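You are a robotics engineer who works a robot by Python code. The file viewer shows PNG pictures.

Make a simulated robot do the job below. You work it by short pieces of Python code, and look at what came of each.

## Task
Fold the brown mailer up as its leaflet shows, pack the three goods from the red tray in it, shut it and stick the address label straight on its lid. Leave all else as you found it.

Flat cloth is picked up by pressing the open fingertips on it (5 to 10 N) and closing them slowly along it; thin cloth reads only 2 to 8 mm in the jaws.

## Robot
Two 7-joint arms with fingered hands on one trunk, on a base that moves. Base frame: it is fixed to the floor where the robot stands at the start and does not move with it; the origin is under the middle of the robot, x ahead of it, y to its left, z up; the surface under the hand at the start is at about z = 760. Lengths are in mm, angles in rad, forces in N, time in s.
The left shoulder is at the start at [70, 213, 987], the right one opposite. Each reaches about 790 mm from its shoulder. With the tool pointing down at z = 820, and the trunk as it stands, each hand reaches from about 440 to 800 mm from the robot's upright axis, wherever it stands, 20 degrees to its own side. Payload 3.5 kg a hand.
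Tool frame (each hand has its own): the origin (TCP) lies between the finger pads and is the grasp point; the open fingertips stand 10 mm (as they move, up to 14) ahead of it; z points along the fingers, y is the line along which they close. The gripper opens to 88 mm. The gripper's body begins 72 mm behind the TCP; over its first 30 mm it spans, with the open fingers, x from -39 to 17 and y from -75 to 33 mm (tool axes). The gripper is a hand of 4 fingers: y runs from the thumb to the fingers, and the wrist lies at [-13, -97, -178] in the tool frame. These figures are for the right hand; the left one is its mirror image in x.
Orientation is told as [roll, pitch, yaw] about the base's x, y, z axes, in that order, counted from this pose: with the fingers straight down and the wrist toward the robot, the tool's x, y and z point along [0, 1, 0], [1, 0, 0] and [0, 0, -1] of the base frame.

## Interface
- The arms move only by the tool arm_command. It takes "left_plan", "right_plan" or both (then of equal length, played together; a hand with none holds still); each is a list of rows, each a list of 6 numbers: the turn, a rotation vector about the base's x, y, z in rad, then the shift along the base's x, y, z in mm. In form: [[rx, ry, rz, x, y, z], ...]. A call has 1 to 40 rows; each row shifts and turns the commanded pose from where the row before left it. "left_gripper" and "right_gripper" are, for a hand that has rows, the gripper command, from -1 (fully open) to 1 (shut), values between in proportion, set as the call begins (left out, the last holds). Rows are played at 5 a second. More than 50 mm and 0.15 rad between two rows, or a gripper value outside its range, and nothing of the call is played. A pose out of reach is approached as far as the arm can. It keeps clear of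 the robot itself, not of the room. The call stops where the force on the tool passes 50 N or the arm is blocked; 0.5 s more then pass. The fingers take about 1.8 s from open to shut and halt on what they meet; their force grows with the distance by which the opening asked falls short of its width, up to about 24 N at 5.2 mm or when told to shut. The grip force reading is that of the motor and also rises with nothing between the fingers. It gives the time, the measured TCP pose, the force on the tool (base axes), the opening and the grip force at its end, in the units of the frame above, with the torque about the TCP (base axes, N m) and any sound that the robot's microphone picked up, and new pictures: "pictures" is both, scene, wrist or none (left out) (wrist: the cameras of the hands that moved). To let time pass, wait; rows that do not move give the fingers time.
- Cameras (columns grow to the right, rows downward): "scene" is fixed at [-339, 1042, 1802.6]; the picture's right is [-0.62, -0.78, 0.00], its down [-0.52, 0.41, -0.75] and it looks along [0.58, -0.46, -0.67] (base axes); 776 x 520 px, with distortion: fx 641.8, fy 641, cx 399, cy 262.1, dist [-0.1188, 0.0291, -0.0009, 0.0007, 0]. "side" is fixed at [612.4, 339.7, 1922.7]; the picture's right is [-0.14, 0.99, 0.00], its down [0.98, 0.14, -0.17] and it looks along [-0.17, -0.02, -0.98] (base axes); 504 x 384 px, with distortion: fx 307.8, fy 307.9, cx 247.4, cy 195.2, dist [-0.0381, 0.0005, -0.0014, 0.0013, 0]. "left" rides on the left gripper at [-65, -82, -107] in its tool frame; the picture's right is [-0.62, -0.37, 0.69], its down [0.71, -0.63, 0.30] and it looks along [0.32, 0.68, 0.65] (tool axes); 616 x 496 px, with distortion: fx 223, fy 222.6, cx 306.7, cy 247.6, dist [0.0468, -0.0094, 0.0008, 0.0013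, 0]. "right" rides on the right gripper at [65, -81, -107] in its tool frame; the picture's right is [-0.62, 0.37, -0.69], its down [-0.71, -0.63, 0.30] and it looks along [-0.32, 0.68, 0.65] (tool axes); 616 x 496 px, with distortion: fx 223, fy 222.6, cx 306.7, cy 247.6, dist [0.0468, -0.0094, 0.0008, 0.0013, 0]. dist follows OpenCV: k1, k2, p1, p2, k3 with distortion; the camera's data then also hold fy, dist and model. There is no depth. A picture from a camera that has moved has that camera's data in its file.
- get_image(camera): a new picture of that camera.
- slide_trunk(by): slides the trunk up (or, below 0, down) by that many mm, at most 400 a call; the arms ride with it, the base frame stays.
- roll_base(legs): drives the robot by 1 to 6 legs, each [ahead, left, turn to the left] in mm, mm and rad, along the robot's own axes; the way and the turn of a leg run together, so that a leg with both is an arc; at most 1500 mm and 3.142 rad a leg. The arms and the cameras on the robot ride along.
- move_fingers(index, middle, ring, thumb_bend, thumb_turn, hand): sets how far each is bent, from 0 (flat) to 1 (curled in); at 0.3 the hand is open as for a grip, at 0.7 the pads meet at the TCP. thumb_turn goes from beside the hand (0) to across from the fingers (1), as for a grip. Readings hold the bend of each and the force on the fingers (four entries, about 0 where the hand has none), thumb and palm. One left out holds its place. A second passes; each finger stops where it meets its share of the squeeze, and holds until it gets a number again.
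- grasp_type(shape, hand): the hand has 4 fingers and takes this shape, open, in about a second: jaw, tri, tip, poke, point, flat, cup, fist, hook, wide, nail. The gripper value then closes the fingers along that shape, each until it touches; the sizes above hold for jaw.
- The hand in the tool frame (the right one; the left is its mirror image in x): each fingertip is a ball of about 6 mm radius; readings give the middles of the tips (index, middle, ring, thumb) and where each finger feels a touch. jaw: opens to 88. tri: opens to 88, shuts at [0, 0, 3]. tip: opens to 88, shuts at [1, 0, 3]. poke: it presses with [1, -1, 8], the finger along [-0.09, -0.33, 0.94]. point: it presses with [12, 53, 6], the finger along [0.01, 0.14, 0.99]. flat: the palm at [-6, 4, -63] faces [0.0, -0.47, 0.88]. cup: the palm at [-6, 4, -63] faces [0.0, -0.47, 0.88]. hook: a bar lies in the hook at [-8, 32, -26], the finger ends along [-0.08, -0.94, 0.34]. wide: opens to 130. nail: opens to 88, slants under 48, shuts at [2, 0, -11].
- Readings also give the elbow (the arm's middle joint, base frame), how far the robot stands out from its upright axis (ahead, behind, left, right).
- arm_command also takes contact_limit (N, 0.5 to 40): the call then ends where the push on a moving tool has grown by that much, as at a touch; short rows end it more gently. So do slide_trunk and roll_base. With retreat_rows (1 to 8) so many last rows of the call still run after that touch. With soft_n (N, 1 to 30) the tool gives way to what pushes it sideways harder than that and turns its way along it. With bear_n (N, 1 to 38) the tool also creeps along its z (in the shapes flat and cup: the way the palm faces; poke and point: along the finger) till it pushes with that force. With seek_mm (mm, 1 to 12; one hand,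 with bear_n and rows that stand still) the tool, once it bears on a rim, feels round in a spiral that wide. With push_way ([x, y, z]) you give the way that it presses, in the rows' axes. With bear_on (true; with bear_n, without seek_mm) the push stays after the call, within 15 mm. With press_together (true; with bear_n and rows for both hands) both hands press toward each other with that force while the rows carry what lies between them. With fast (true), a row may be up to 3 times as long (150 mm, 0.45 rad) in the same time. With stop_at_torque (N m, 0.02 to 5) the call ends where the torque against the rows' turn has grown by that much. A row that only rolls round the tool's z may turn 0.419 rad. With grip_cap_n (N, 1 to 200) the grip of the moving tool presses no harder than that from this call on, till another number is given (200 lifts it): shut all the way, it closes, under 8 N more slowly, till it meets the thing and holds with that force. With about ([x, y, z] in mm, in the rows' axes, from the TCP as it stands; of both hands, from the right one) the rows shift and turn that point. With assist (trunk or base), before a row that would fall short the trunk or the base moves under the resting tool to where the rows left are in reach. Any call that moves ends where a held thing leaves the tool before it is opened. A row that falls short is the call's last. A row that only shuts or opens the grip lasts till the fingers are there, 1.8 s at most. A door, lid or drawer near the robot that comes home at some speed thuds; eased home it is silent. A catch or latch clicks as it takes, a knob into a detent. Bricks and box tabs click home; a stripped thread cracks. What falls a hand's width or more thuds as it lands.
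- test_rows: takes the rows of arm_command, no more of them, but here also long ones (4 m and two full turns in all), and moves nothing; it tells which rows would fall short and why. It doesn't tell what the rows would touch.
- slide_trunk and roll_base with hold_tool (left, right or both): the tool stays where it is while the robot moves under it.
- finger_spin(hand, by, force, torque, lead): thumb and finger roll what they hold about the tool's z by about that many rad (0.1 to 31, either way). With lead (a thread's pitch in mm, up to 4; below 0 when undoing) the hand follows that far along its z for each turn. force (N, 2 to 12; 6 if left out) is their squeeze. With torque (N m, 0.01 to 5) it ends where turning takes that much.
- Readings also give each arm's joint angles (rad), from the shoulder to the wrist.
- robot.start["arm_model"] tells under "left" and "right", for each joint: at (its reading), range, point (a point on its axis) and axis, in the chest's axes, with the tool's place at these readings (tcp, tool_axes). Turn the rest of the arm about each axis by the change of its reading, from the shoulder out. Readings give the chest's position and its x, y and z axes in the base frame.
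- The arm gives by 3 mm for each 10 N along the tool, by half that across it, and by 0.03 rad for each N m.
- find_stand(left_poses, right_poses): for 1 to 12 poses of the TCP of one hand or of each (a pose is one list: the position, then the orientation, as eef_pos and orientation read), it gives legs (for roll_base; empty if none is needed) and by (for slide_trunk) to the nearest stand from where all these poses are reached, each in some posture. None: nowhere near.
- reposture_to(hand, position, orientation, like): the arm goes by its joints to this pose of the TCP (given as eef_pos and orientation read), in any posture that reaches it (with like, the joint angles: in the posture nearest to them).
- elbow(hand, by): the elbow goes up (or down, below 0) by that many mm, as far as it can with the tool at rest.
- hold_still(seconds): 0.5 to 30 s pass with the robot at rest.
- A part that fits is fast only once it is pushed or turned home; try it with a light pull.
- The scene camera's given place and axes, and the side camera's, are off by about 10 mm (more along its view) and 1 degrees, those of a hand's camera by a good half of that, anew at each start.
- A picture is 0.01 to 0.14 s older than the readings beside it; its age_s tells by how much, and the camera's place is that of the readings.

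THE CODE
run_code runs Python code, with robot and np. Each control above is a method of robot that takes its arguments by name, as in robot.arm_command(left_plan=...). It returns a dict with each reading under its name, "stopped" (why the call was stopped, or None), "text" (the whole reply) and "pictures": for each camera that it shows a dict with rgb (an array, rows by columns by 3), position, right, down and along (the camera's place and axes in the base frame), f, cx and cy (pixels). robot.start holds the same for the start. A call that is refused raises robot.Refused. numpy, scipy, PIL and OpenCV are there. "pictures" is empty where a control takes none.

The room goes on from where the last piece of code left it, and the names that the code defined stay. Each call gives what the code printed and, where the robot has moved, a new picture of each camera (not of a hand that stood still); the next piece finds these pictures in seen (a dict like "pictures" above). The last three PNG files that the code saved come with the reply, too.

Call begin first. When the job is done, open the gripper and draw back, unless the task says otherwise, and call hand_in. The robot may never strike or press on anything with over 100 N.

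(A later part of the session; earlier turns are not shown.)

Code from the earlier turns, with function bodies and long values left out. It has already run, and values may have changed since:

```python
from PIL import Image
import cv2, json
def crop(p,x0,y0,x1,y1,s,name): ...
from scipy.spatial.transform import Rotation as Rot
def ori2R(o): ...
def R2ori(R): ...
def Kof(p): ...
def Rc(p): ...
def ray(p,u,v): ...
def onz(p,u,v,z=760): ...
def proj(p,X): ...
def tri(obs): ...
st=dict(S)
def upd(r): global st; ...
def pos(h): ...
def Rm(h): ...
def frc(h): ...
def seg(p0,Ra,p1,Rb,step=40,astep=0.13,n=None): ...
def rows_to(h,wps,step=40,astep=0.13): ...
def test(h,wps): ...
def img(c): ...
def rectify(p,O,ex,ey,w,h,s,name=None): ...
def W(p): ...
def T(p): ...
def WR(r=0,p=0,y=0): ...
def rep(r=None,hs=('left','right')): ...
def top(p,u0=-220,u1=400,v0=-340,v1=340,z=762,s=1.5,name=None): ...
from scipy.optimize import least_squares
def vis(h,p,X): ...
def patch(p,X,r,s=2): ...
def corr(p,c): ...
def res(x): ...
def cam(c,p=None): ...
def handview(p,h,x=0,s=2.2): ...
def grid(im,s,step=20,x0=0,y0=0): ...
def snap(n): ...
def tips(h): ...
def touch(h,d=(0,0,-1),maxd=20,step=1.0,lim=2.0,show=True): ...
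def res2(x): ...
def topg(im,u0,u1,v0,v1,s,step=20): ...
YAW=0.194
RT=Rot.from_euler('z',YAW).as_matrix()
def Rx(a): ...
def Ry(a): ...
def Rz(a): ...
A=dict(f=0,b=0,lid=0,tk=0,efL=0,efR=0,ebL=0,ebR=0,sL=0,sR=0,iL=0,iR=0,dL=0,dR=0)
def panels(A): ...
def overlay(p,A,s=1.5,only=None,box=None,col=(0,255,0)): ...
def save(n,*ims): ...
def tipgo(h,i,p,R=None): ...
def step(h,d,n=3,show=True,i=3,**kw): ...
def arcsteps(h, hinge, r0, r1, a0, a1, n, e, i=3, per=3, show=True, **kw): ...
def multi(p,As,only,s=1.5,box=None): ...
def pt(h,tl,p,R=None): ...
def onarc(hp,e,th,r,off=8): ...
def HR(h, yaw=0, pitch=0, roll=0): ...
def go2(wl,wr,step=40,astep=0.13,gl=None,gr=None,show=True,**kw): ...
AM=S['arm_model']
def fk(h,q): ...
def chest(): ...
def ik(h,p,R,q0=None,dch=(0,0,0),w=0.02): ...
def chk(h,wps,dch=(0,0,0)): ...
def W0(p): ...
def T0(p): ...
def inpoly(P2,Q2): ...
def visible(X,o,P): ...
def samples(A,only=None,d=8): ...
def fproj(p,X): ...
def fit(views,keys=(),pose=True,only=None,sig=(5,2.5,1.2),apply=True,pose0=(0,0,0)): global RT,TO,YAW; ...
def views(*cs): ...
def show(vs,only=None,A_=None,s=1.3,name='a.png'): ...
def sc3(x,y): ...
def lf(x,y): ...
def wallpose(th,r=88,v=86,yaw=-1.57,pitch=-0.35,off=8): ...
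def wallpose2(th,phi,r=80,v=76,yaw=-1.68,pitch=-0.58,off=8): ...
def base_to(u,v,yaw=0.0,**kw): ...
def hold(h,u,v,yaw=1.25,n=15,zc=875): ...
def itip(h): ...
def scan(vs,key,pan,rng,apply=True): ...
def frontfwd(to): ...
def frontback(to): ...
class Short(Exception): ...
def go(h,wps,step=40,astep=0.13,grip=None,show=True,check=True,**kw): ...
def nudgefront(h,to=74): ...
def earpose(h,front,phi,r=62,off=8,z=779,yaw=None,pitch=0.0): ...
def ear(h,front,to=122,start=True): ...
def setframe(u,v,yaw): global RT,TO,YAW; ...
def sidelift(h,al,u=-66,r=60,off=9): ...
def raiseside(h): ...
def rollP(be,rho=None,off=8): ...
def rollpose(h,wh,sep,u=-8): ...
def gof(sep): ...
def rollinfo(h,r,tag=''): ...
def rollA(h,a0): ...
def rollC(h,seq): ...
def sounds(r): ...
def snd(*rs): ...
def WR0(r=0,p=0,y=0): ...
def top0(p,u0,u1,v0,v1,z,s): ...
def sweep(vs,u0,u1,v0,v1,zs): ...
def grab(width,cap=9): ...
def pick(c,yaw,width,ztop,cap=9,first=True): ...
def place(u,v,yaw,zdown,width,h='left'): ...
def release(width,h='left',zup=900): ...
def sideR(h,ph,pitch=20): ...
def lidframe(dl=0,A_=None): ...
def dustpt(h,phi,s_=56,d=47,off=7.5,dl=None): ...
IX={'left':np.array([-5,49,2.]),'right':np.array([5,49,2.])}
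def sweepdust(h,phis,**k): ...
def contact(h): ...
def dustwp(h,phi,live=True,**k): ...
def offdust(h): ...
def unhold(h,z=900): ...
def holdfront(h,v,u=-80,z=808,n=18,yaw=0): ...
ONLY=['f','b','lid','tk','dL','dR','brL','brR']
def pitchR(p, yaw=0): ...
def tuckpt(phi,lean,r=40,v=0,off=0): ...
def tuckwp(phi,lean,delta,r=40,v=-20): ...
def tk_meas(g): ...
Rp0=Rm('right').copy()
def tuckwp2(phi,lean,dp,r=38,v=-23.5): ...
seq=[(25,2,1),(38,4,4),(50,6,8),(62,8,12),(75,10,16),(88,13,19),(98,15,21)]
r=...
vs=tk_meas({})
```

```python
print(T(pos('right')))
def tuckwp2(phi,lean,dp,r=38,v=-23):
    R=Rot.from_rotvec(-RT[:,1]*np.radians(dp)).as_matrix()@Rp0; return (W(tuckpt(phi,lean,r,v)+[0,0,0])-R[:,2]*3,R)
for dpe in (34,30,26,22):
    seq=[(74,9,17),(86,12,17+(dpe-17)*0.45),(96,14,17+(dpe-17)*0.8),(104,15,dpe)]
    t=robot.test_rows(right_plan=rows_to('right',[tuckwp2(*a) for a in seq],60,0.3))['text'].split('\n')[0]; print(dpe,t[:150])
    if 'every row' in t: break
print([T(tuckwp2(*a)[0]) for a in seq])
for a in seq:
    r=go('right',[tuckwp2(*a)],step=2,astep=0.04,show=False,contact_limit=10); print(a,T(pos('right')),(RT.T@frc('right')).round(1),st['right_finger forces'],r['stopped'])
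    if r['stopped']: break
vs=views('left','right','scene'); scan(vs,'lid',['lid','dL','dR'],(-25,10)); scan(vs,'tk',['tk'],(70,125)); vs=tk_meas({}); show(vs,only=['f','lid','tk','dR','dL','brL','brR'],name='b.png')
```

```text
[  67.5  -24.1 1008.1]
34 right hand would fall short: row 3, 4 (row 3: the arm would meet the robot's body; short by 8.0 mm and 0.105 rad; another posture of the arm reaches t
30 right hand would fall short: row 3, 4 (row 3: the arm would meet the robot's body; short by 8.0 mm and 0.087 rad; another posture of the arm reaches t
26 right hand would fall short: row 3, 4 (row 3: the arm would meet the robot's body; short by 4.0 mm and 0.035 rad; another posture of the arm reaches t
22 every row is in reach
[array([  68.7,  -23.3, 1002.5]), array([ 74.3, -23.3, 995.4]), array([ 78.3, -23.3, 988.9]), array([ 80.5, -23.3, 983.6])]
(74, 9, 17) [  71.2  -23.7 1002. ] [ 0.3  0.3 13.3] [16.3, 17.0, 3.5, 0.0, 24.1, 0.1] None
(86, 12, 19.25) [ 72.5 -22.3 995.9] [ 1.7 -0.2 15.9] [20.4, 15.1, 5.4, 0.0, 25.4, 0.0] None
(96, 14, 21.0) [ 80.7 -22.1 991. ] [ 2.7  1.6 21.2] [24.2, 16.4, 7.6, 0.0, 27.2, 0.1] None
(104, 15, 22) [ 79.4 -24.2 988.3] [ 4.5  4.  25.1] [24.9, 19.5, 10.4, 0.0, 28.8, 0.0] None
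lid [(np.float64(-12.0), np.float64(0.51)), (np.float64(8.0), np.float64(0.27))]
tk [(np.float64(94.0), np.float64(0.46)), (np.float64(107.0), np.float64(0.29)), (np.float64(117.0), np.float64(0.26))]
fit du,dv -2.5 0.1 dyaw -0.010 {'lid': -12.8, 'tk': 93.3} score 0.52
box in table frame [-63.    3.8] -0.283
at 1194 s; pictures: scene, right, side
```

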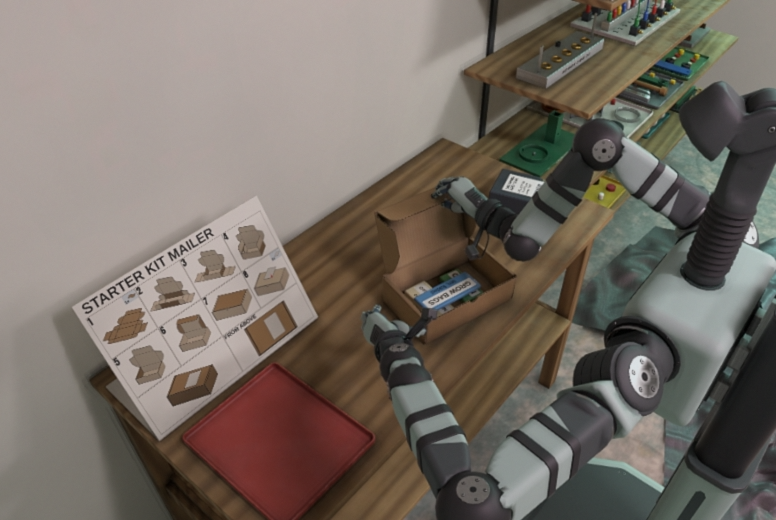

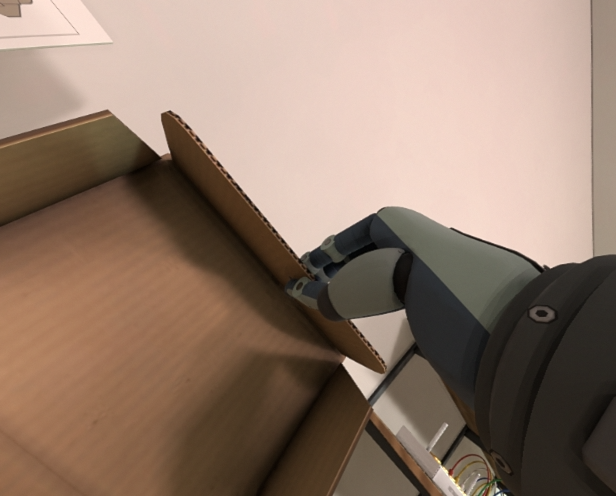

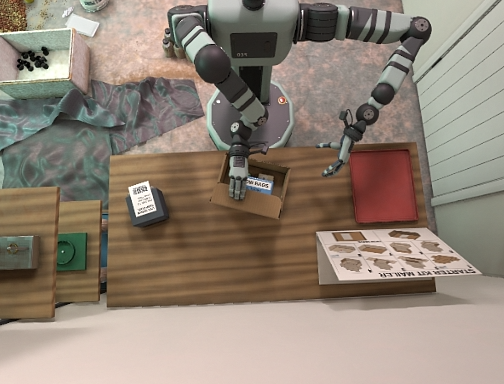

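```python
print(st['right_bend'])
r=upd(robot.arm_command(right_plan=[[0,0,0,0,0,1.0]]*2))
r=upd(robot.move_fingers(hand='right',thumb_bend=0.42)); rep(r,('right',)); print(st['right_bend'],st['right_fingertips'])
upd(robot.hold_still(seconds=0.6))
vs=views('left','right','scene'); scan(vs,'lid',['lid','dL','dR'],(-25,10)); scan(vs,'tk',['tk'],(70,125)); vs=tk_meas({}); show(vs,only=['f','lid','tk','dR','dL','brL','brR'],name='b.png')
```

```text
[0.65, 0.67, 0.71, 0.69, 1.0]
right pT [ 82.3 -22.8 978.3] oT [-0.103, -0.943, 0.251] FT [0.3 0.8 6.1] w 27.2 ff [2.2, 3.8, 0.1, 0.0, 0.0, 0.1]
[0.63, 0.64, 0.71, 0.52, 1.0] [[5.6, 7.3, 5.1], [-10.1, 9.3, 5.6], [-24.2, 4.0, 1.5], [-3.2, -32.6, 2.3]]
lid [(np.float64(-15.0), np.float64(0.47))]
tk [(np.float64(118.0), np.float64(0.46)), (np.float64(99.0), np.float64(0.31)), (np.float64(70.0), np.float64(0.2))]
fit du,dv 5.8 -1.9 dyaw 0.012 {'lid': -12.6, 'tk': 117.2} score 0.46
box in table frame [-58.    0.4] -0.27
at 1202 s; pictures: scene, right, side
```

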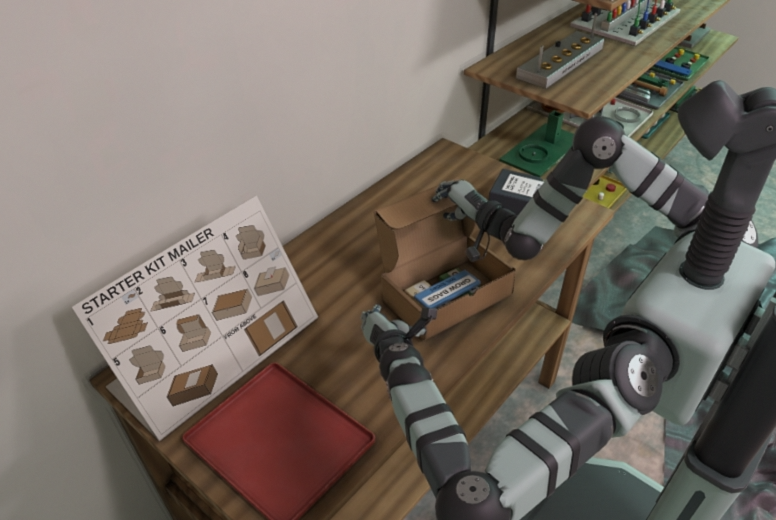

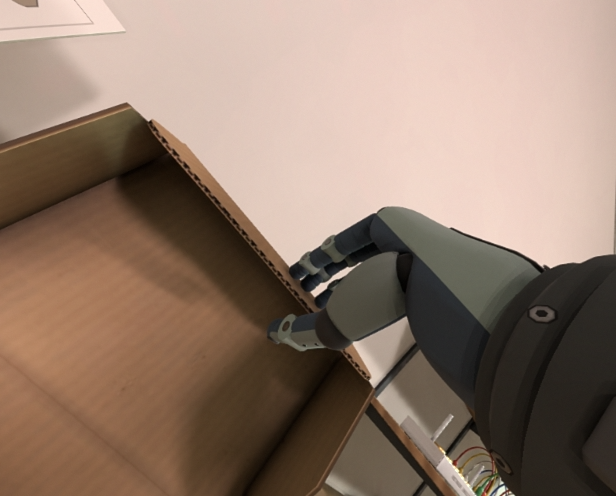

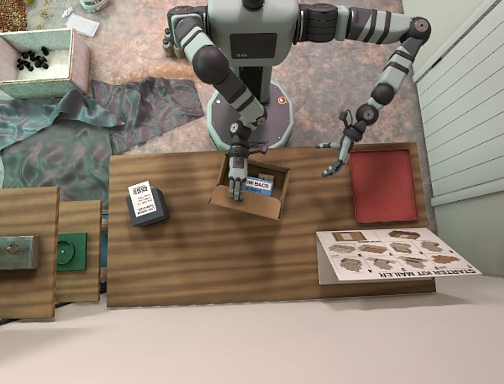

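```python
r=upd(robot.arm_command(right_plan=[[0,0,0,0,0,1.5]]*6+[[0]*6]*3,right_gripper=gof(85))); rep(r,('right',))
go('right',[(pos('right')-Rm('right')[:,2]*60,None),(W([-20,-40,1060]),pitchR(30,0.15))],step=15)
upd(robot.hold_still(seconds=0.8))
vs=views('left','right','scene'); scan(vs,'lid',['lid','dL','dR'],(-25,10)); scan(vs,'tk',['tk'],(55,110)); fit(vs,keys=('f','lid','tk','dL','dR'),only=ONLY,sig=(4,2,1.2)); show(vs,only=['f','lid','tk','dR','dL','brL','brR'],name='b.png')
```

```text
right pT [ 75.8 -24.5 982. ] oT [-0.091, -0.932, 0.229] FT [-0.   0.2 -0.1] w 74.0 ff [0.0, 0.1, 0.1, 0.0, 0.1, 0.1]
Traceback (most recent call last):
  File "code124", line 2, in <module>
    go('right',[(pos('right')-Rm('right')[:,2]*60,None),(W([-20,-40,1060]),pitchR(30,0.15))],step=15)
    ~~^^^^^^^^^^^^^^^^^^^^^^^^^^^^^^^^^^^^^^^^^^^^^^^^^^^^^^^^^^^^^^^^^^^^^^^^^^^^^^^^^^^^^^^^^^^^^^^
  File "code51", line 7, in go
    if 'every row is in reach' not in t: raise Short(t.split('\n')[0])
                                         ^^^^^^^^^^^^^^^^^^^^^^^^^^^^^
Short: right hand would fall short: row 1 (row 1: the arm would meet the robot's body; short by 39.0 mm and 0.0 rad; another posture of the arm reaches the last pose; with assist the robot looks for a place from which the rows are in reach)
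at 1206 s; pictures: scene, right, side
```

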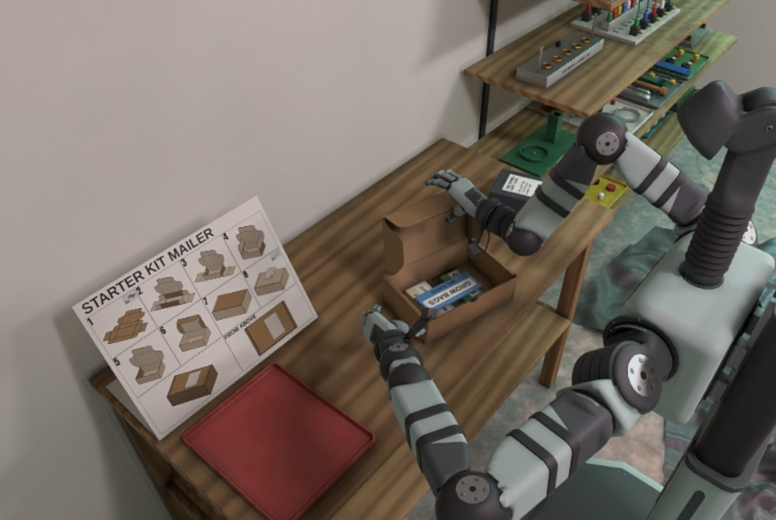

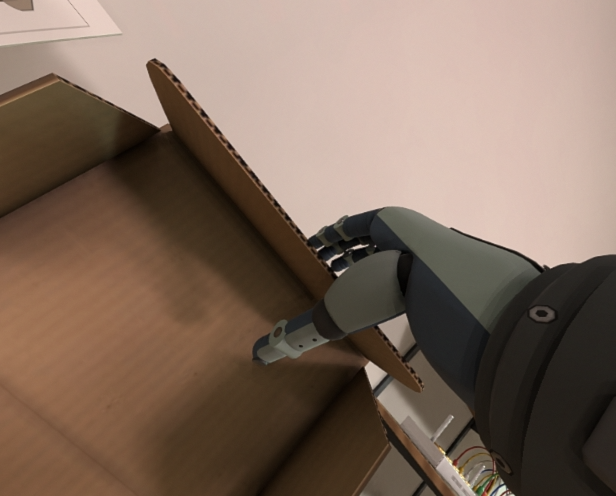

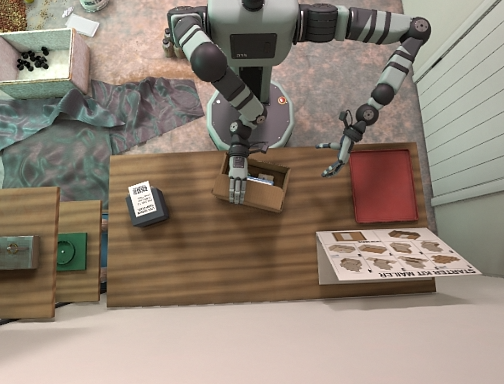

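```python
go('right',[(W([55,-27,1003]),pitchR(44,0.18)),(W([35,-30,1030]),pitchR(30,0.15)),(W([20,-35,1070]),pitchR(10,0.1))],step=12)
upd(robot.hold_still(seconds=0.8))
vs=views('left','right','scene'); scan(vs,'lid',['lid','dL','dR'],(-25,10)); scan(vs,'tk',['tk'],(55,110)); fit(vs,keys=('f','lid','tk','dL','dR'),only=ONLY,sig=(4,2,1.2)); show(vs,only=['f','lid','tk','dR','dL','brL','brR'],name='b.png')
```

```text
right pT [  18.2  -33.3 1072. ] oT [-0.002, -0.173, 0.101] FT [-0.2  0.3 -0.2] w 72.2 ff [0.0, 0.1, 0.0, 0.0, 0.1, 0.1]
lid [(np.float64(0.0), np.float64(0.46))]
tk [(np.float64(86.0), np.float64(0.52)), (np.float64(110.0), np.float64(0.19)), (np.float64(55.0), np.float64(0.17))]
fit du,dv -7.3 2.4 dyaw -0.010 {'f': 87.1, 'lid': -3.0, 'tk': 87.8, 'dL': 95.9, 'dR': 99.7} score 0.55
box in table frame [-64.4   4.7] -0.28
at 1212 s; pictures: scene, right, side
```

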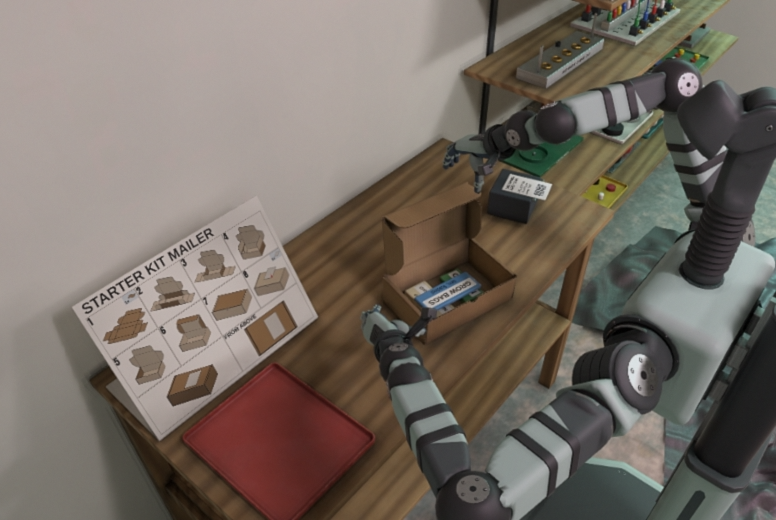

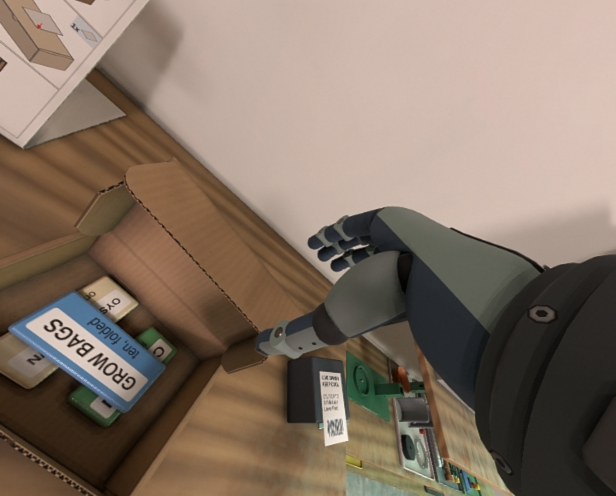

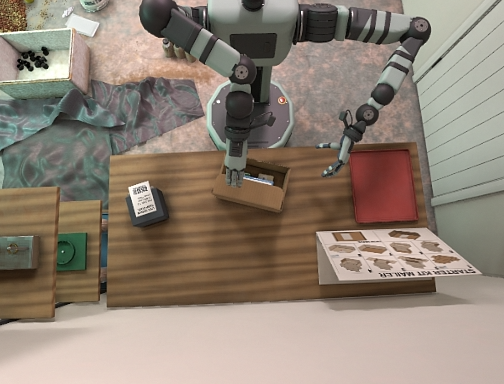

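```python
def lidfr(th,hu=81.0):
    t=np.radians(th); return np.array([hu,0,834.4]),np.array([-np.cos(t),0,np.sin(t)]),np.array([-np.sin(t),0,-np.cos(t)])
def cornerwp(th,phi,rho,v=20,chord=62,gap=0,hu=81.0):
    # returns TCP pose with fingers on lid, thumb on tuck
    o,es,ni=lidfr(th,hu); f=np.radians(phi); r_=np.radians(rho)
    dep=chord*np.sin(r_)-7.5; r=(dep+7.5*np.cos(f))/np.sin(f); sT=152+r*np.cos(f)+7.5*np.sin(f)
    Tt=o+es*sT+ni*dep; Ft=o+es*(sT-chord*np.cos(r_))-ni*7.5
    p=rho-th; R=pitchR(p); return (W((Tt+Ft)/2+[0,v,0])-R[:,2]*(3+gap),R),r,p
for a in ((96,88,62),(80,92,58),(60,97,54),(40,102,48),(28,104,45),(17,104,45)):
    w,r,p=cornerwp(*a); print(a,T(w[0]),round(r),p)
wr=[cornerwp(96,88,62,gap=40)[0]]+[cornerwp(*a)[0] for a in ((96,88,62),(80,92,58),(60,97,54),(40,102,48),(28,104,45),(17,104,45))]+[pt('right',[5,31,4],[-30,25,842],pitchR(15))]
test('right',wr); chk('right',wr)
Rs=sideR('left',-30,35)
wl=[pt('left',IX['left'],[125,170,880],Rs),pt('left',IX['left'],[113,133,835],Rs),pt('left',IX['left'],[88.5,90,808],Rs)]
print(T(pos('left')),[T(w[0]) for w in wl]); test('left',wl); chk('left',wl); print(T(chest()[0]))
```

```text
(96, 88, 62) [ 78.2  20.  984.8] 48 -34
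(80, 92, 58) [ 39.   20.  973.3] 45 -22
(60, 97, 54) [ -2.   20.  946.5] 42 -6
(40, 102, 48) [-29.5  20.  909.5] 38 8
(28, 104, 45) [-40.3  20.  885. ] 36 17
(17, 104, 45) [-47.7  20.  860.9] 36 28
right hand would fall short: row 1, 2, 5, 7, 8 (row 1: the arm is stretched; short by 17.0 mm and 0.122 rad; another posture of the arm reaches the last pose; with assist the robot looks for a place from which the rows are in reach)
right fingertips at the last pose, as now bent (base frame): [[366.0, 346.0, 845.0], [363.0, 332.0, 845.0], [361.0, 319.0, 848.0], [282.0, 349.0, 824.0]]
right [ 100.6   20.  1017.9] err 6 0.13 [1.94, -0.29, 0.09, 0.2, -0.0, -1.55, 0.57] elbow [-149.5 -162.6 1144.5]
right [ 78.2  20.  984.8] err 1 0.02 [1.9, -0.32, 0.08, 0.22, -0.01, -1.59, 0.59] elbow [-150.2 -156.  1132.1]
right [ 39.   20.  973.3] err 0 0.00 [2.01, -0.4, -0.67, 0.34, -1.46, -0.9, 1.91] elbow [-163.  -154.2 1166.3]
right [ -2.   20.  946.5] err 15 0.30 [1.77, -0.4, -0.08, 0.03, -1.47, -1.77, 2.1] elbow [-156.4 -137.5 1095.3]
right [-29.5  20.  909.5] err 27 0.60 [1.69, -0.4, -0.03, 0.03, -1.47, -1.81, 2.13] elbow [-156.  -136.1 1072.5]
right [-40.3  20.  885. ] err 33 0.78 [1.65, -0.4, -0.09, 0.03, -1.47, -1.75, 2.15] elbow [-155.  -137.7 1061. ]
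right [-47.7  20.  860.9] err 38 0.98 [1.61, -0.4, -0.19, 0.03, -1.47, -1.67, 2.19] elbow [-153.8 -140.  1051.1]
right [-61.   20.  837.8] err 34 0.84 [1.55, -0.4, -0.16, 0.03, -1.47, -1.66, 2.17] elbow [-155.8 -139.8 1034.3]
[-105.6  210.4  917.4] [array([ 84.8, 198.4, 877.1]), array([ 72.8, 161.4, 832.1]), array([ 48.3, 118.4, 805.1])]
left hand would fall short: row 1, 2, 3 (row 1: the arm is stretched; short by 35.0 mm and 0.175 rad; the last pose is in reach with the trunk moved by -50.0 mm; with assist the robot looks for a place from which the rows are in reach)
left fingertips at the last pose, as now bent (base frame): [[477.0, 402.0, 807.0], [482.0, 407.0, 795.0], [489.0, 415.0, 785.0], [398.0, 462.0, 804.0]]
left [ 84.8 198.4 877.1] err 11 0.23 [1.47, 0.3, 1.08, 0.2, 0.0, -1.39, -0.66] elbow [-236.7  229.7 1025.7]
left [ 72.8 161.4 832.1] err 8 0.16 [1.39, 0.25, 1.09, 0.2, 0.0, -1.38, -0.7] elbow [-234.4  214.5 1002.3]
left [ 48.3 118.4 805.1] err 2 0.04 [1.33, 0.2, 1.1, 0.21, 0.0, -1.41, -0.72] elbow [-233.   199.7  985.7]
[-510.9 -124.8 1069. ]
at 1216 s; pictures: scene, side
```

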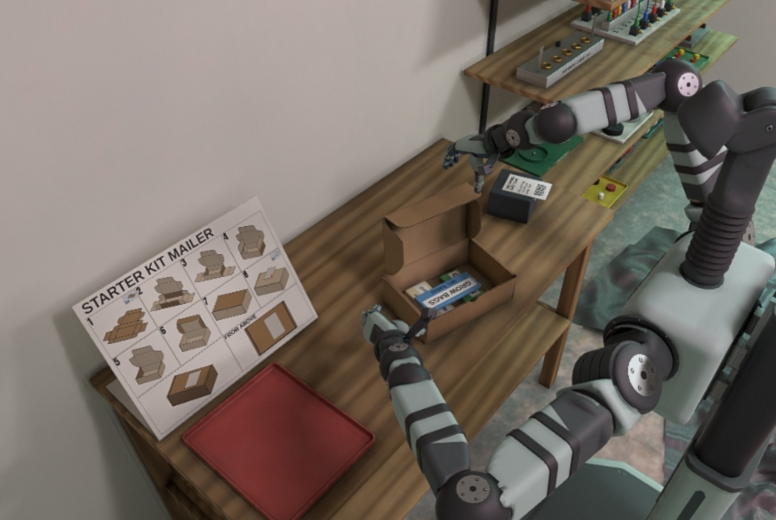

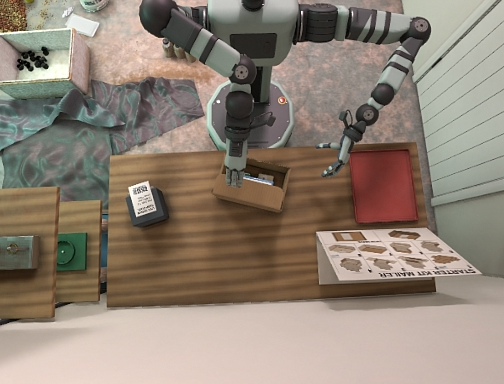

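```python
def ik2(h,p,R,q0,c,C,w=0.02):
    pt_=C.T@(p-c);Rt=C.T@R; lo,hi=np.array(AM[h]['range']).T
    q0=np.clip(np.array(q0,float),lo+1e-3,hi-1e-3)
    def f(q):
        a,b,_=fk(h,q); return np.r_[(a-pt_)/100,Rot.from_matrix(b@Rt.T).as_rotvec(),w*(q-q0)*0.3,w*((q-(lo+hi)/2)/((hi-lo)/2))**3]
    s=least_squares(f,q0,bounds=(lo,hi)); return s.x,np.linalg.norm(s.fun[:3])*100,np.linalg.norm(s.fun[3:6]),T(c+C@fk(h,s.x)[2][3]),np.minimum(s.x-lo,hi-s.x).min()
c0,C0=chest(); hd=st['robot x, y, heading'][2]
def evalstand(h,wps,u,v,z,yaw=0,q0=None,verbose=False):
    C=Rot.from_euler('z',YAW+yaw-hd).as_matrix()@C0; c=W([u,v,z]); q=st[h+'_joint angles'] if q0 is None else q0; o=[]
    for p,R in wps:
        q,e,a,el,m=ik2(h,p,R,q,c,C); o.append((e,a,m))
        if verbose: print('  ',T(p),q.round(2),el,round(e),round(a,2))
    o=np.array(o); return round(o[:,0].max()),round(o[:,1].max(),2),o[:,2].round(2)
seqc=((96,88,66),(80,92,60),(60,97,54),(40,102,48),(28,104,45),(17,104,42))
for v_b in (0,30):
  wr=[cornerwp(*seqc[0],v=v_b,gap=30)[0]]+[cornerwp(*a,v=v_b)[0] for a in seqc]+[pt('right',[5,31,4],[-30,v_b+5,842],pitchR(12))]
  for (u,v,z,yw) in ((-470,60,1065,0),(-470,120,1065,0),(-450,120,1030,0),(-450,120,1030,-0.15),(-450,180,1000,0),(-470,60,1000,0)):
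    print(v_b,(u,v,z,yw),T0(W([u,v,0]))[:2],'R',evalstand('right',wr,u,v,z,yw),'L',evalstand('left',wl,u,v,z,yw))
```

```text
0 (-470, 60, 1065, 0) [-499.5  192.3] R (0, np.float64(0.0), array([0.2, 0.3, 0.5, 0.5, 0.2, 0.1, 0. , 0.1])) L (0, np.float64(0.0), array([1.2, 1.1, 1. ]))
0 (-470, 120, 1065, 0) [-482.9  250. ] R (6, np.float64(0.06), array([0.3, 0.4, 0.5, 0.4, 0.1, 0. , 0. , 0. ])) L (0, np.float64(0.0), array([1.1, 1. , 1. ]))
0 (-450, 120, 1030, 0) [-463.7  244.5] R (13, np.float64(0.21), array([0.3, 0.4, 0.4, 0.4, 0.1, 0. , 0. , 0. ])) L (0, np.float64(0.0), array([1. , 1. , 0.9]))
0 (-450, 120, 1030, -0.15) [-463.7  244.5] R (4, np.float64(0.04), array([0.2, 0.2, 0.5, 0.5, 0.2, 0. , 0. , 0. ])) L (0, np.float64(0.0), array([0.8, 0.8, 0.7]))
0 (-450, 180, 1000, 0) [-447.1  302.1] R (17, np.float64(0.31), array([0.4, 0.4, 0.3, 0.3, 0. , 0. , 0. , 0. ])) L (0, np.float64(0.0), array([1. , 0.9, 0.9]))
0 (-470, 60, 1000, 0) [-499.5  192.3] R (0, np.float64(0.0), array([0.2, 0.2, 0.4, 0.4, 0.3, 0.1, 0. , 0.1])) L (0, np.float64(0.0), array([1.1, 1.1, 0.9]))
30 (-470, 60, 1065, 0) [-499.5  192.3] R (0, np.float64(0.0), array([0.1, 0.2, 0.4, 0.5, 0.3, 0.2, 0. , 0.2])) L (0, np.float64(0.0), array([1.2, 1.1, 1. ]))
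30 (-470, 120, 1065, 0) [-482.9  250. ] R (0, np.float64(0.0), array([0.3, 0.3, 0.5, 0.5, 0.2, 0.1, 0. , 0.1])) L (0, np.float64(0.0), array([1.1, 1. , 1. ]))
30 (-450, 120, 1030, 0) [-463.7  244.5] R (9, np.float64(0.13), array([0.3, 0.4, 0.4, 0.4, 0.1, 0. , 0. , 0. ])) L (0, np.float64(0.0), array([1. , 1. , 0.9]))
30 (-450, 120, 1030, -0.15) [-463.7  244.5] R (0, np.float64(0.0), array([0.1, 0.2, 0.4, 0.5, 0.2, 0.1, 0. , 0.1])) L (0, np.float64(0.0), array([0.8, 0.8, 0.7]))
30 (-450, 180, 1000, 0) [-447.1  302.1] R (16, np.float64(0.27), array([0.4, 0.4, 0.3, 0.3, 0.1, 0. , 0. , 0. ])) L (0, np.float64(0.0), array([1. , 0.9, 0.9]))
30 (-470, 60, 1000, 0) [-499.5  192.3] R (0, np.float64(0.0), array([0.1, 0.2, 0.4, 0.4, 0.3, 0.2, 0.1, 0.1])) L (0, np.float64(0.0), array([1.1, 1.1, 0.9]))
at 1216 s; pictures: none, as the robot has not moved
```

```python
go('left',[(W([-125,200,925]),None)],show=False)
r=base_to(-478,55,0); rep(r)
vs=views('left','right','scene'); fit(vs,keys=('f','lid','tk','dL','dR'),only=ONLY,sig=(4,2,1.2)); show(vs,only=['f','lid','tk','dR','dL','brL','brR'],name='b.png')
seqc=((96,88,66),(80,92,61),(60,97,53),(40,102,45),(28,104,40),(16,104,34))
wr=[cornerwp(*seqc[0],v=30,gap=30)[0]]+[cornerwp(*a,v=30)[0] for a in seqc]+[pt('right',[5,31,4],[-30,35,842],pitchR(10))]
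print([(round(cornerwp(*a)[1]),cornerwp(*a)[2]) for a in seqc])
test('right',wr)
Rs=sideR('left',-30,35)
wl=[pt('left',IX['left'],[110,200,900],Rs),pt('left',IX['left'],[113,140,840],Rs),pt('left',IX['left'],[88.5,90,808],Rs)]
test('left',wl)
```

```text
base [-480.8   56.3    0. ] -0.008 None
left pT [-22.3 271.3 923.9] oT [-0.959, -0.005, 0.162] FT [ 0.8 -0.   0.6] w 81.3 ff [0.0, 0.1, 0.0, 0.1, 0.0, 0.0]
right pT [  63.8    3.4 1070.4] oT [-0.002, -0.176, -0.149] FT [-0.5  0.6 -0.3] w 72.2 ff [0.0, 0.1, 0.0, 0.1, 0.0, 0.1]
fit du,dv -0.1 1.6 dyaw -0.004 {'f': 84.6, 'lid': -2.3, 'tk': 87.3, 'dL': 95.6, 'dR': 98.8} score 0.55
box in table frame [-64.    6.3] -0.284
[(49, -30), (46, -19), (41, -7), (36, 5), (31, 12), (26, 18)]
every row is in reach
right fingertips at the last pose, as now bent (base frame): [[365.0, 359.0, 846.0], [363.0, 345.0, 846.0], [361.0, 331.0, 849.0], [280.0, 362.0, 832.0]]
every row is in reach
left fingertips at the last pose, as now bent (base frame): [[477.0, 403.0, 808.0], [482.0, 408.0, 796.0], [489.0, 416.0, 786.0], [398.0, 463.0, 805.0]]
at 1224 s; pictures: scene, right, left, side
```

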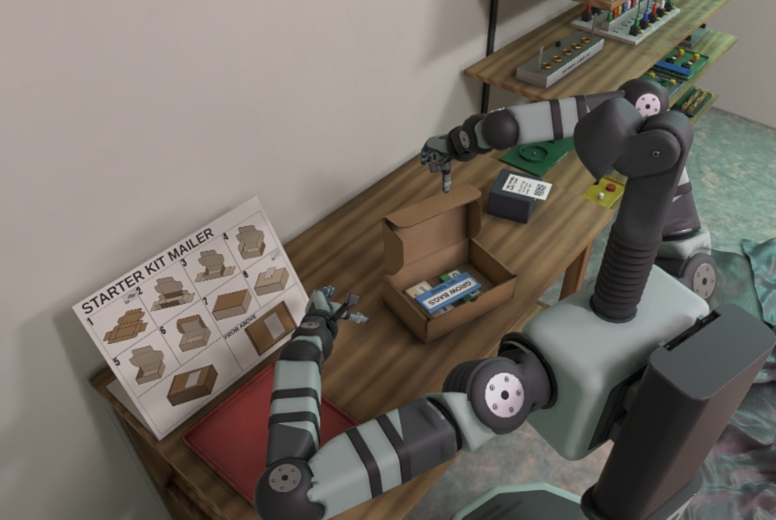

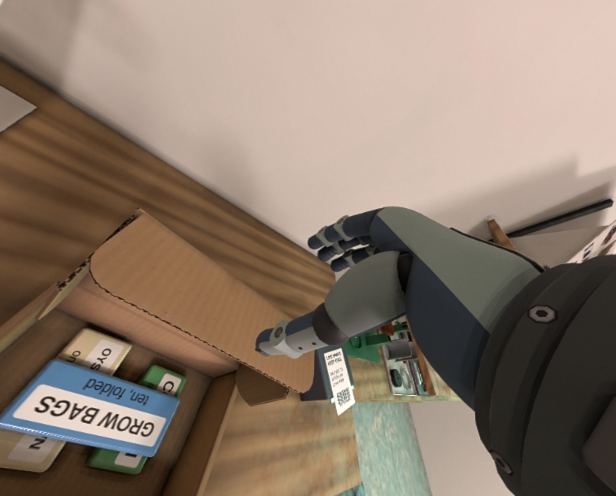

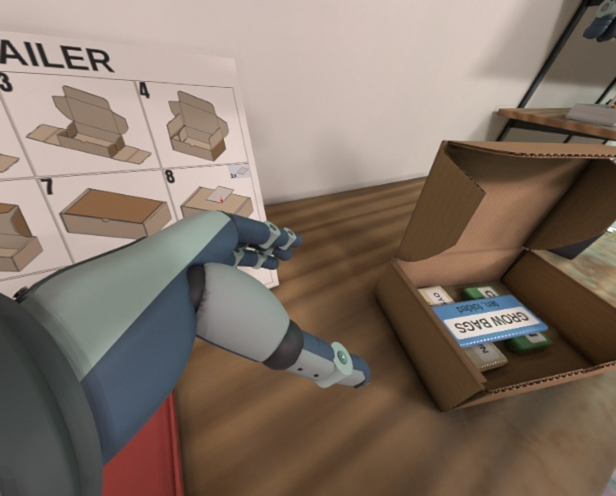

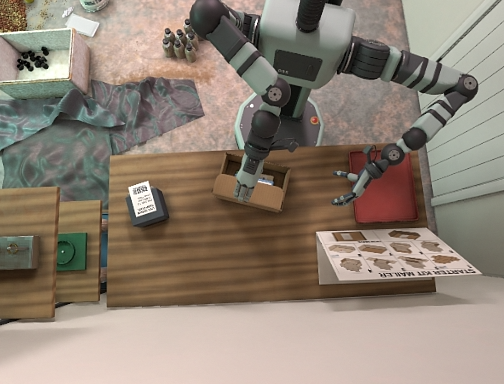

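```python
wl=[pt('left',IX['left'],[90,175,900],Rs),pt('left',IX['left'],[105,130,850],Rs),pt('left',IX['left'],[100,105,812],Rs)]
go('left',wl,step=20,grip=-1,contact_limit=4)
go('left',[pt('left',st['left_fingertips'][0],[89,90,808],Rs)],step=4,contact_limit=3); print(tips('left'))
go('right',[cornerwp(95,88,66,v=30,gap=35)[0]],step=20,grip=gof(62))
upd(robot.hold_still(seconds=0.8))
vs=views('left','right','scene'); fit(vs,keys=('f','lid','tk'),only=ONLY,sig=(3,2,1.2)); show(vs,only=['f','lid','tk','dR','dL','brL','brR'],name='b.png'); print(tips('right'),st['right_fingertips'])
```

```text
left pT [ 58.3 132.8 808.7] oT [-0.962, 0.001, -0.518] FT [-0.5  0.2 -0.5] w 81.3 ff [0.1, 0.0, 0.1, 0.1, 0.0, 0.0]
left pT [ 51.3 118.8 805.3] oT [-0.963, -0.001, -0.526] FT [1.1 0.6 0.4] w 81.4 ff [0.7, 0.0, 0.0, 0.0, 0.0, 0.0]
[[ 92.4  89.6 808.4]
 [ 95.6  95.2 796.2]
 [102.  104.9 786.4]
 [  7.  142.8 803.9]]
right pT [  90.2   29.8 1017.9] oT [-0.0, 0.51, -0.002] FT [-0.1  0.6 -0.9] w 50.8 ff [0.1, 0.0, 0.0, 0.0, 0.0, 0.0]
fit du,dv 2.7 -0.4 dyaw -0.002 {'f': 83.7, 'lid': -1.5, 'tk': 85.4} score 0.56
box in table frame [-61.5   5.1] -0.286
[[ 114.1   36.3 1000.2]
 [ 112.7   21.7  999.8]
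 [ 115.9    7.5 1002. ]
 [  58.1   31.3 1030.6]] [[5.9, 31.8, 2.5], [-8.7, 30.8, 3.5], [-22.9, 32.5, 0.1], [0.8, -31.9, 3.2]]
at 1241 s; pictures: scene, right, left, side
```

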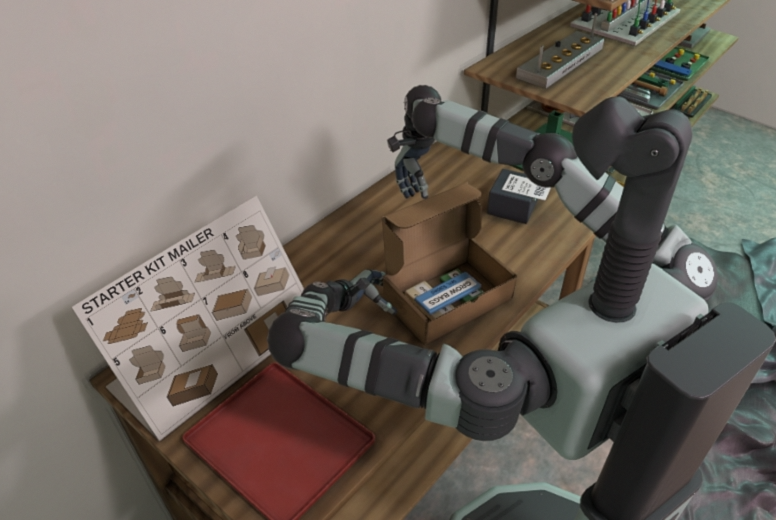

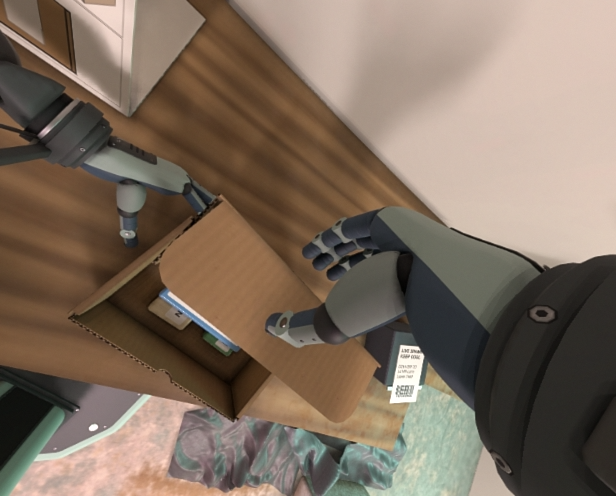

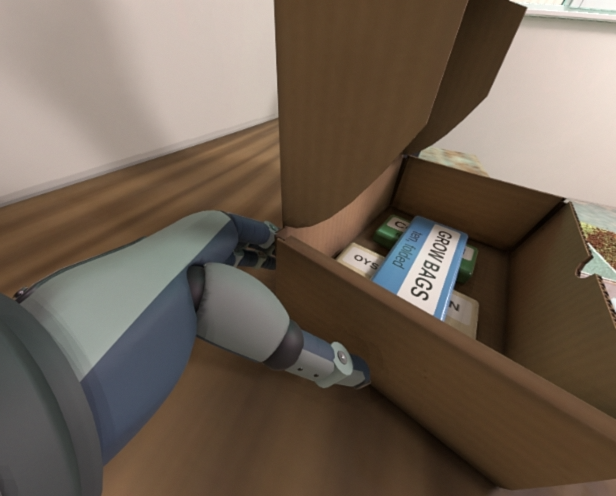

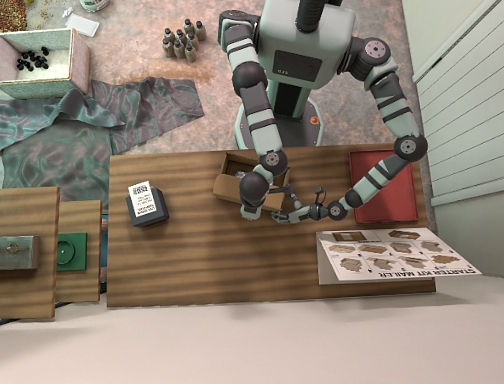

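```python
def cl(th,v=30,dphi=0,**k):
    phi=np.interp(th,[16,28,40,60,80,95],[104,104,102,97,92,88])+dphi; rho=np.interp(th,[16,28,40,60,80,95],[34,40,45,53,61,66])
    return cornerwp(th,phi,rho,v=v,chord=63,**k)[0]
def closeto(ths,lim=7,**k):
    for th in ths:
        r=go('right',[cl(th,**k)],step=5,astep=0.05,show=False,check=False,contact_limit=lim)
        print(th,T(pos('right')),'F',(RT.T@frc('right')).round(1),st['right_finger forces'],'L',st['left_finger forces'][:4],r['stopped'] or '',snd(r))
        if r['stopped']: break
closeto([95,87,78,69,60,52,45])
def meas(th,phi,keys=('lid','tk')):
    upd(robot.hold_still(seconds=0.5)); vs=views('left','right','scene'); A['lid']=180-A['b']-th; A['tk']=phi
    fit(vs,keys=keys,only=ONLY,sig=(4,3,2,1.2)); P=panels(A); print('theta %.1f'%(180-A['b']-A['lid']),'tip',P['tk'][2].round(1),'wall top',P['f'][1].round(1))
    show(vs,only=['f','lid','tk','dR','dL','brL','brR'],name='b.png'); return vs
vs=meas(45,100)
```

```text
95 [ 75.   30.  986.6] F [0.7 0.4 0.6] [0.2, 0.1, 0.0, 0.1, 0.1, 0.1] L [0.0, 0.0, 0.0, 0.0]  []
87 [ 53.7  30.7 979.7] F [0.3 0.1 1.1] [0.6, 0.2, 0.1, 0.1, 0.8, 0.1] L [0.1, 0.1, 0.1, 0.0]  []
78 [ 34.2  29.  974. ] F [0.8 0.7 2. ] [0.6, 0.5, 0.0, 0.0, 1.0, 0.0] L [0.1, 0.1, 0.0, 0.1]  []
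69 [ 11.9  29.3 959.5] F [ 1.2 -1.   4.1] [0.1, 2.1, 0.1, 0.1, 2.0, 0.1] L [0.1, 0.0, 0.0, 0.1]  []
60 [ -1.3  30.5 945.8] F [ 0.7 -1.6  4.2] [0.0, 2.2, 0.0, 0.0, 2.5, 0.0] L [0.0, 0.1, 0.0, 0.1]  []
52 [-12.9  29.5 931.6] F [-0.5 -0.8  4.2] [0.0, 2.0, 0.0, 0.0, 2.8, 0.0] L [0.0, 0.0, 0.1, 0.0]  []
45 [-22.8  30.4 919.4] F [-1.2 -1.4  5.7] [0.1, 4.0, 0.1, 0.1, 2.8, 0.0] L [0.0, 0.0, 0.0, 0.1]  []
fit du,dv -3.7 -2.0 dyaw -0.003 {'lid': 46.9, 'tk': 102.1} score 0.43
box in table frame [-65.7   4.3] -0.289
theta 46.0 tip [-60.7 -92.  888.9] wall top [ -86.  -120.   833.6]
at 1255 s; pictures: scene, right, side
```

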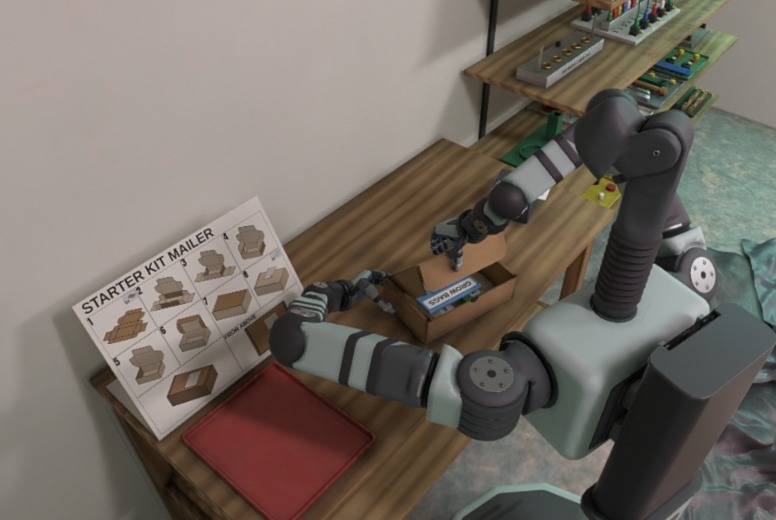

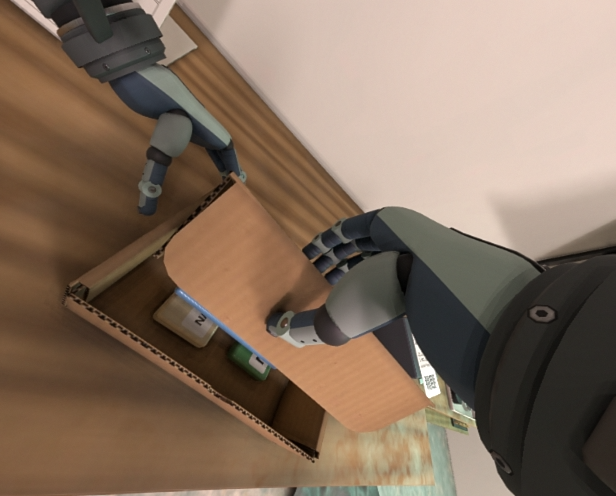

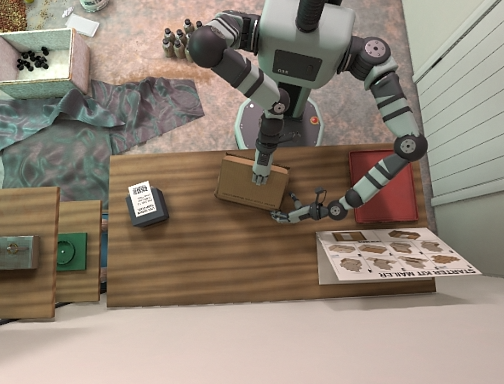

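```python
r=upd(robot.hold_still(seconds=1.0)); print(RT.T@np.array(r['right_mean force']),st['right_finger forces'],r['right_touch'])
p=cam('left'); Image.fromarray(cv2.resize(p['rgb'],None,fx=2,fy=2,interpolation=cv2.INTER_CUBIC)).save('a.png')
ps=cam('scene'); crop(ps,360,200,540,360,5,'c.png')
```

```text
[-1.6 -0.8  4.2] [0.0, 3.5, 0.0, 0.0, 2.7, 0.0] [None, [-11.1, 27.0, 8.9], None, [-1.0, -26.9, 5.2]]
at 1260 s; pictures: scene, side, a.png, c.png
```

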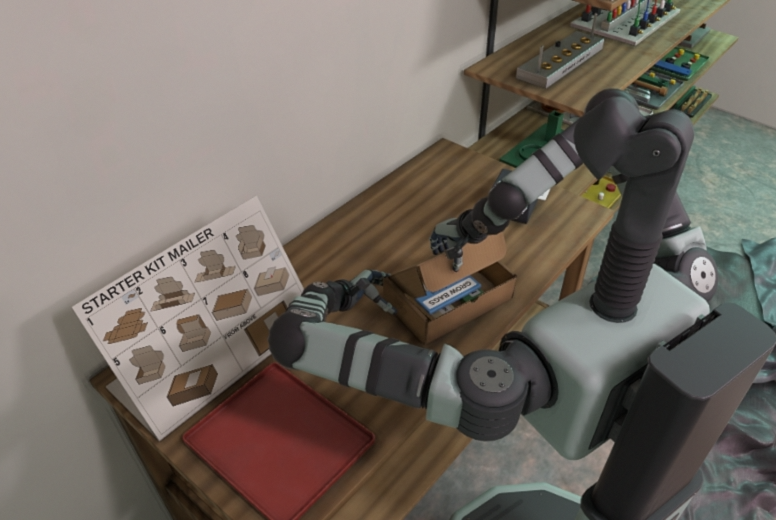

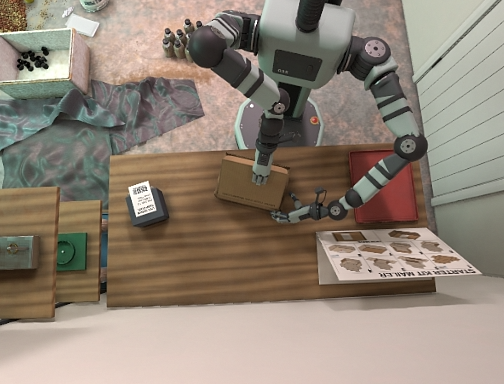

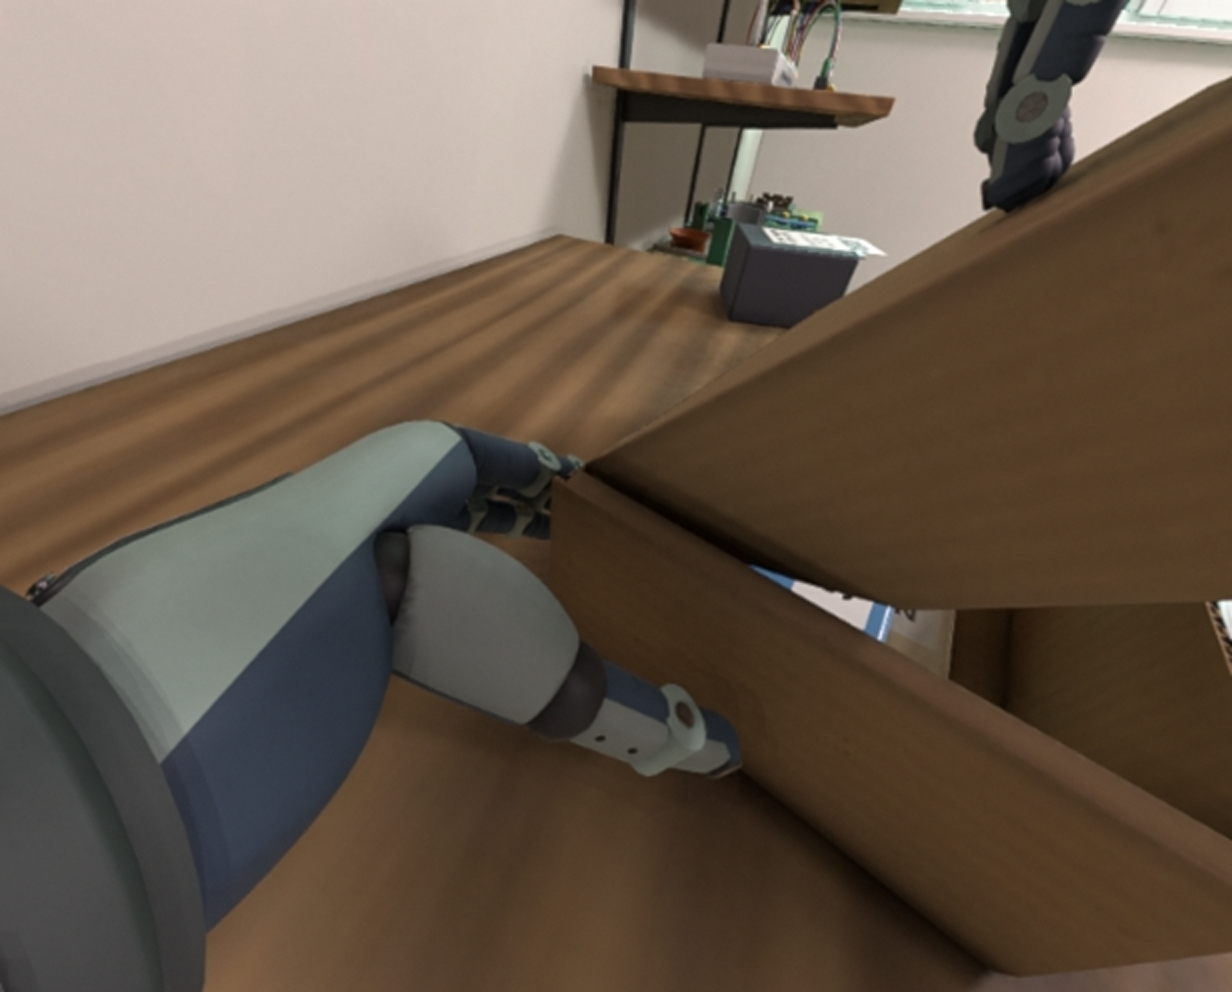

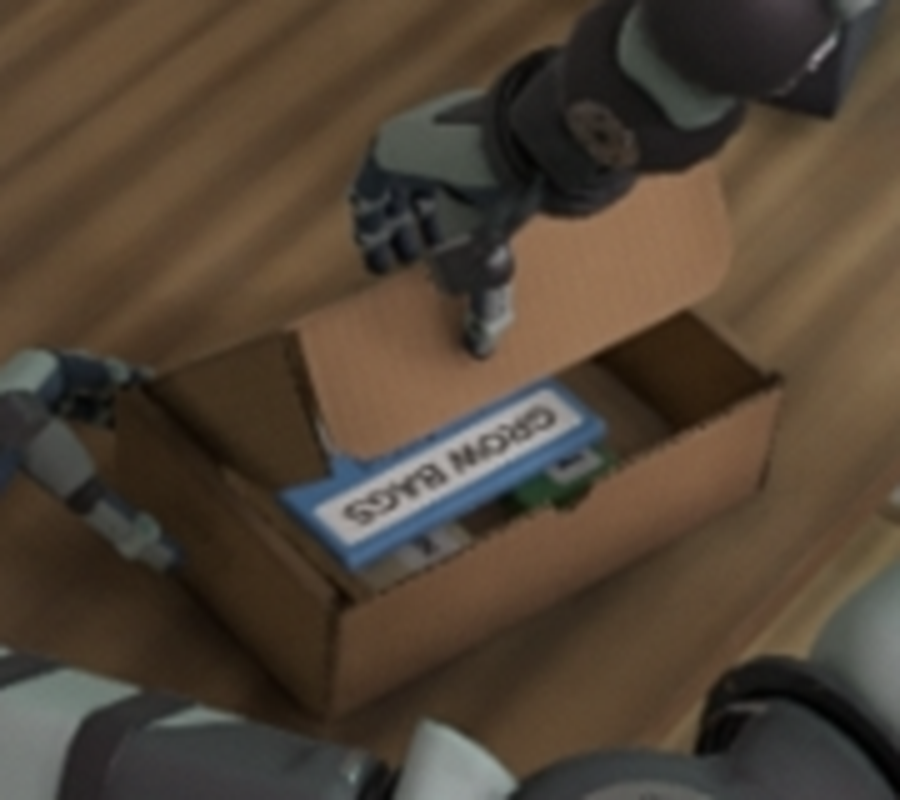

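```python
closeto([39,33,28],lim=6)
vs=meas(28,103)
p=vs[0][1]; Image.fromarray(cv2.resize(p['rgb'],None,fx=1.5,fy=1.5,interpolation=cv2.INTER_CUBIC)).save('a.png')
```

```text
39 [-28.3  31.9 908. ] F [-0.4  2.   3.4] [0.1, 3.7, 0.0, 0.1, 1.9, 0.1] L [0.0, 0.0, 0.1, 0.0]  []
33 [-35.4  28.5 894.9] F [-1.2  2.2  3. ] [0.0, 3.9, 0.1, 0.1, 2.3, 0.0] L [0.0, 0.0, 0.1, 0.0]  []
28 [-39.2  29.  885.7] F [-2.7  0.5  3.6] [0.1, 4.5, 0.0, 0.0, 2.8, 0.0] L [0.0, 0.2, 0.0, 0.0]  []
fit du,dv 2.9 -0.2 dyaw 0.009 {'lid': 66.3, 'tk': 97.1} score 0.42
box in table frame [-63.    3.3] -0.28
theta 26.6 tip [-76.3 -92.  840.2] wall top [ -86.  -120.   833.6]
at 1266 s; pictures: scene, right, side, a.png
```

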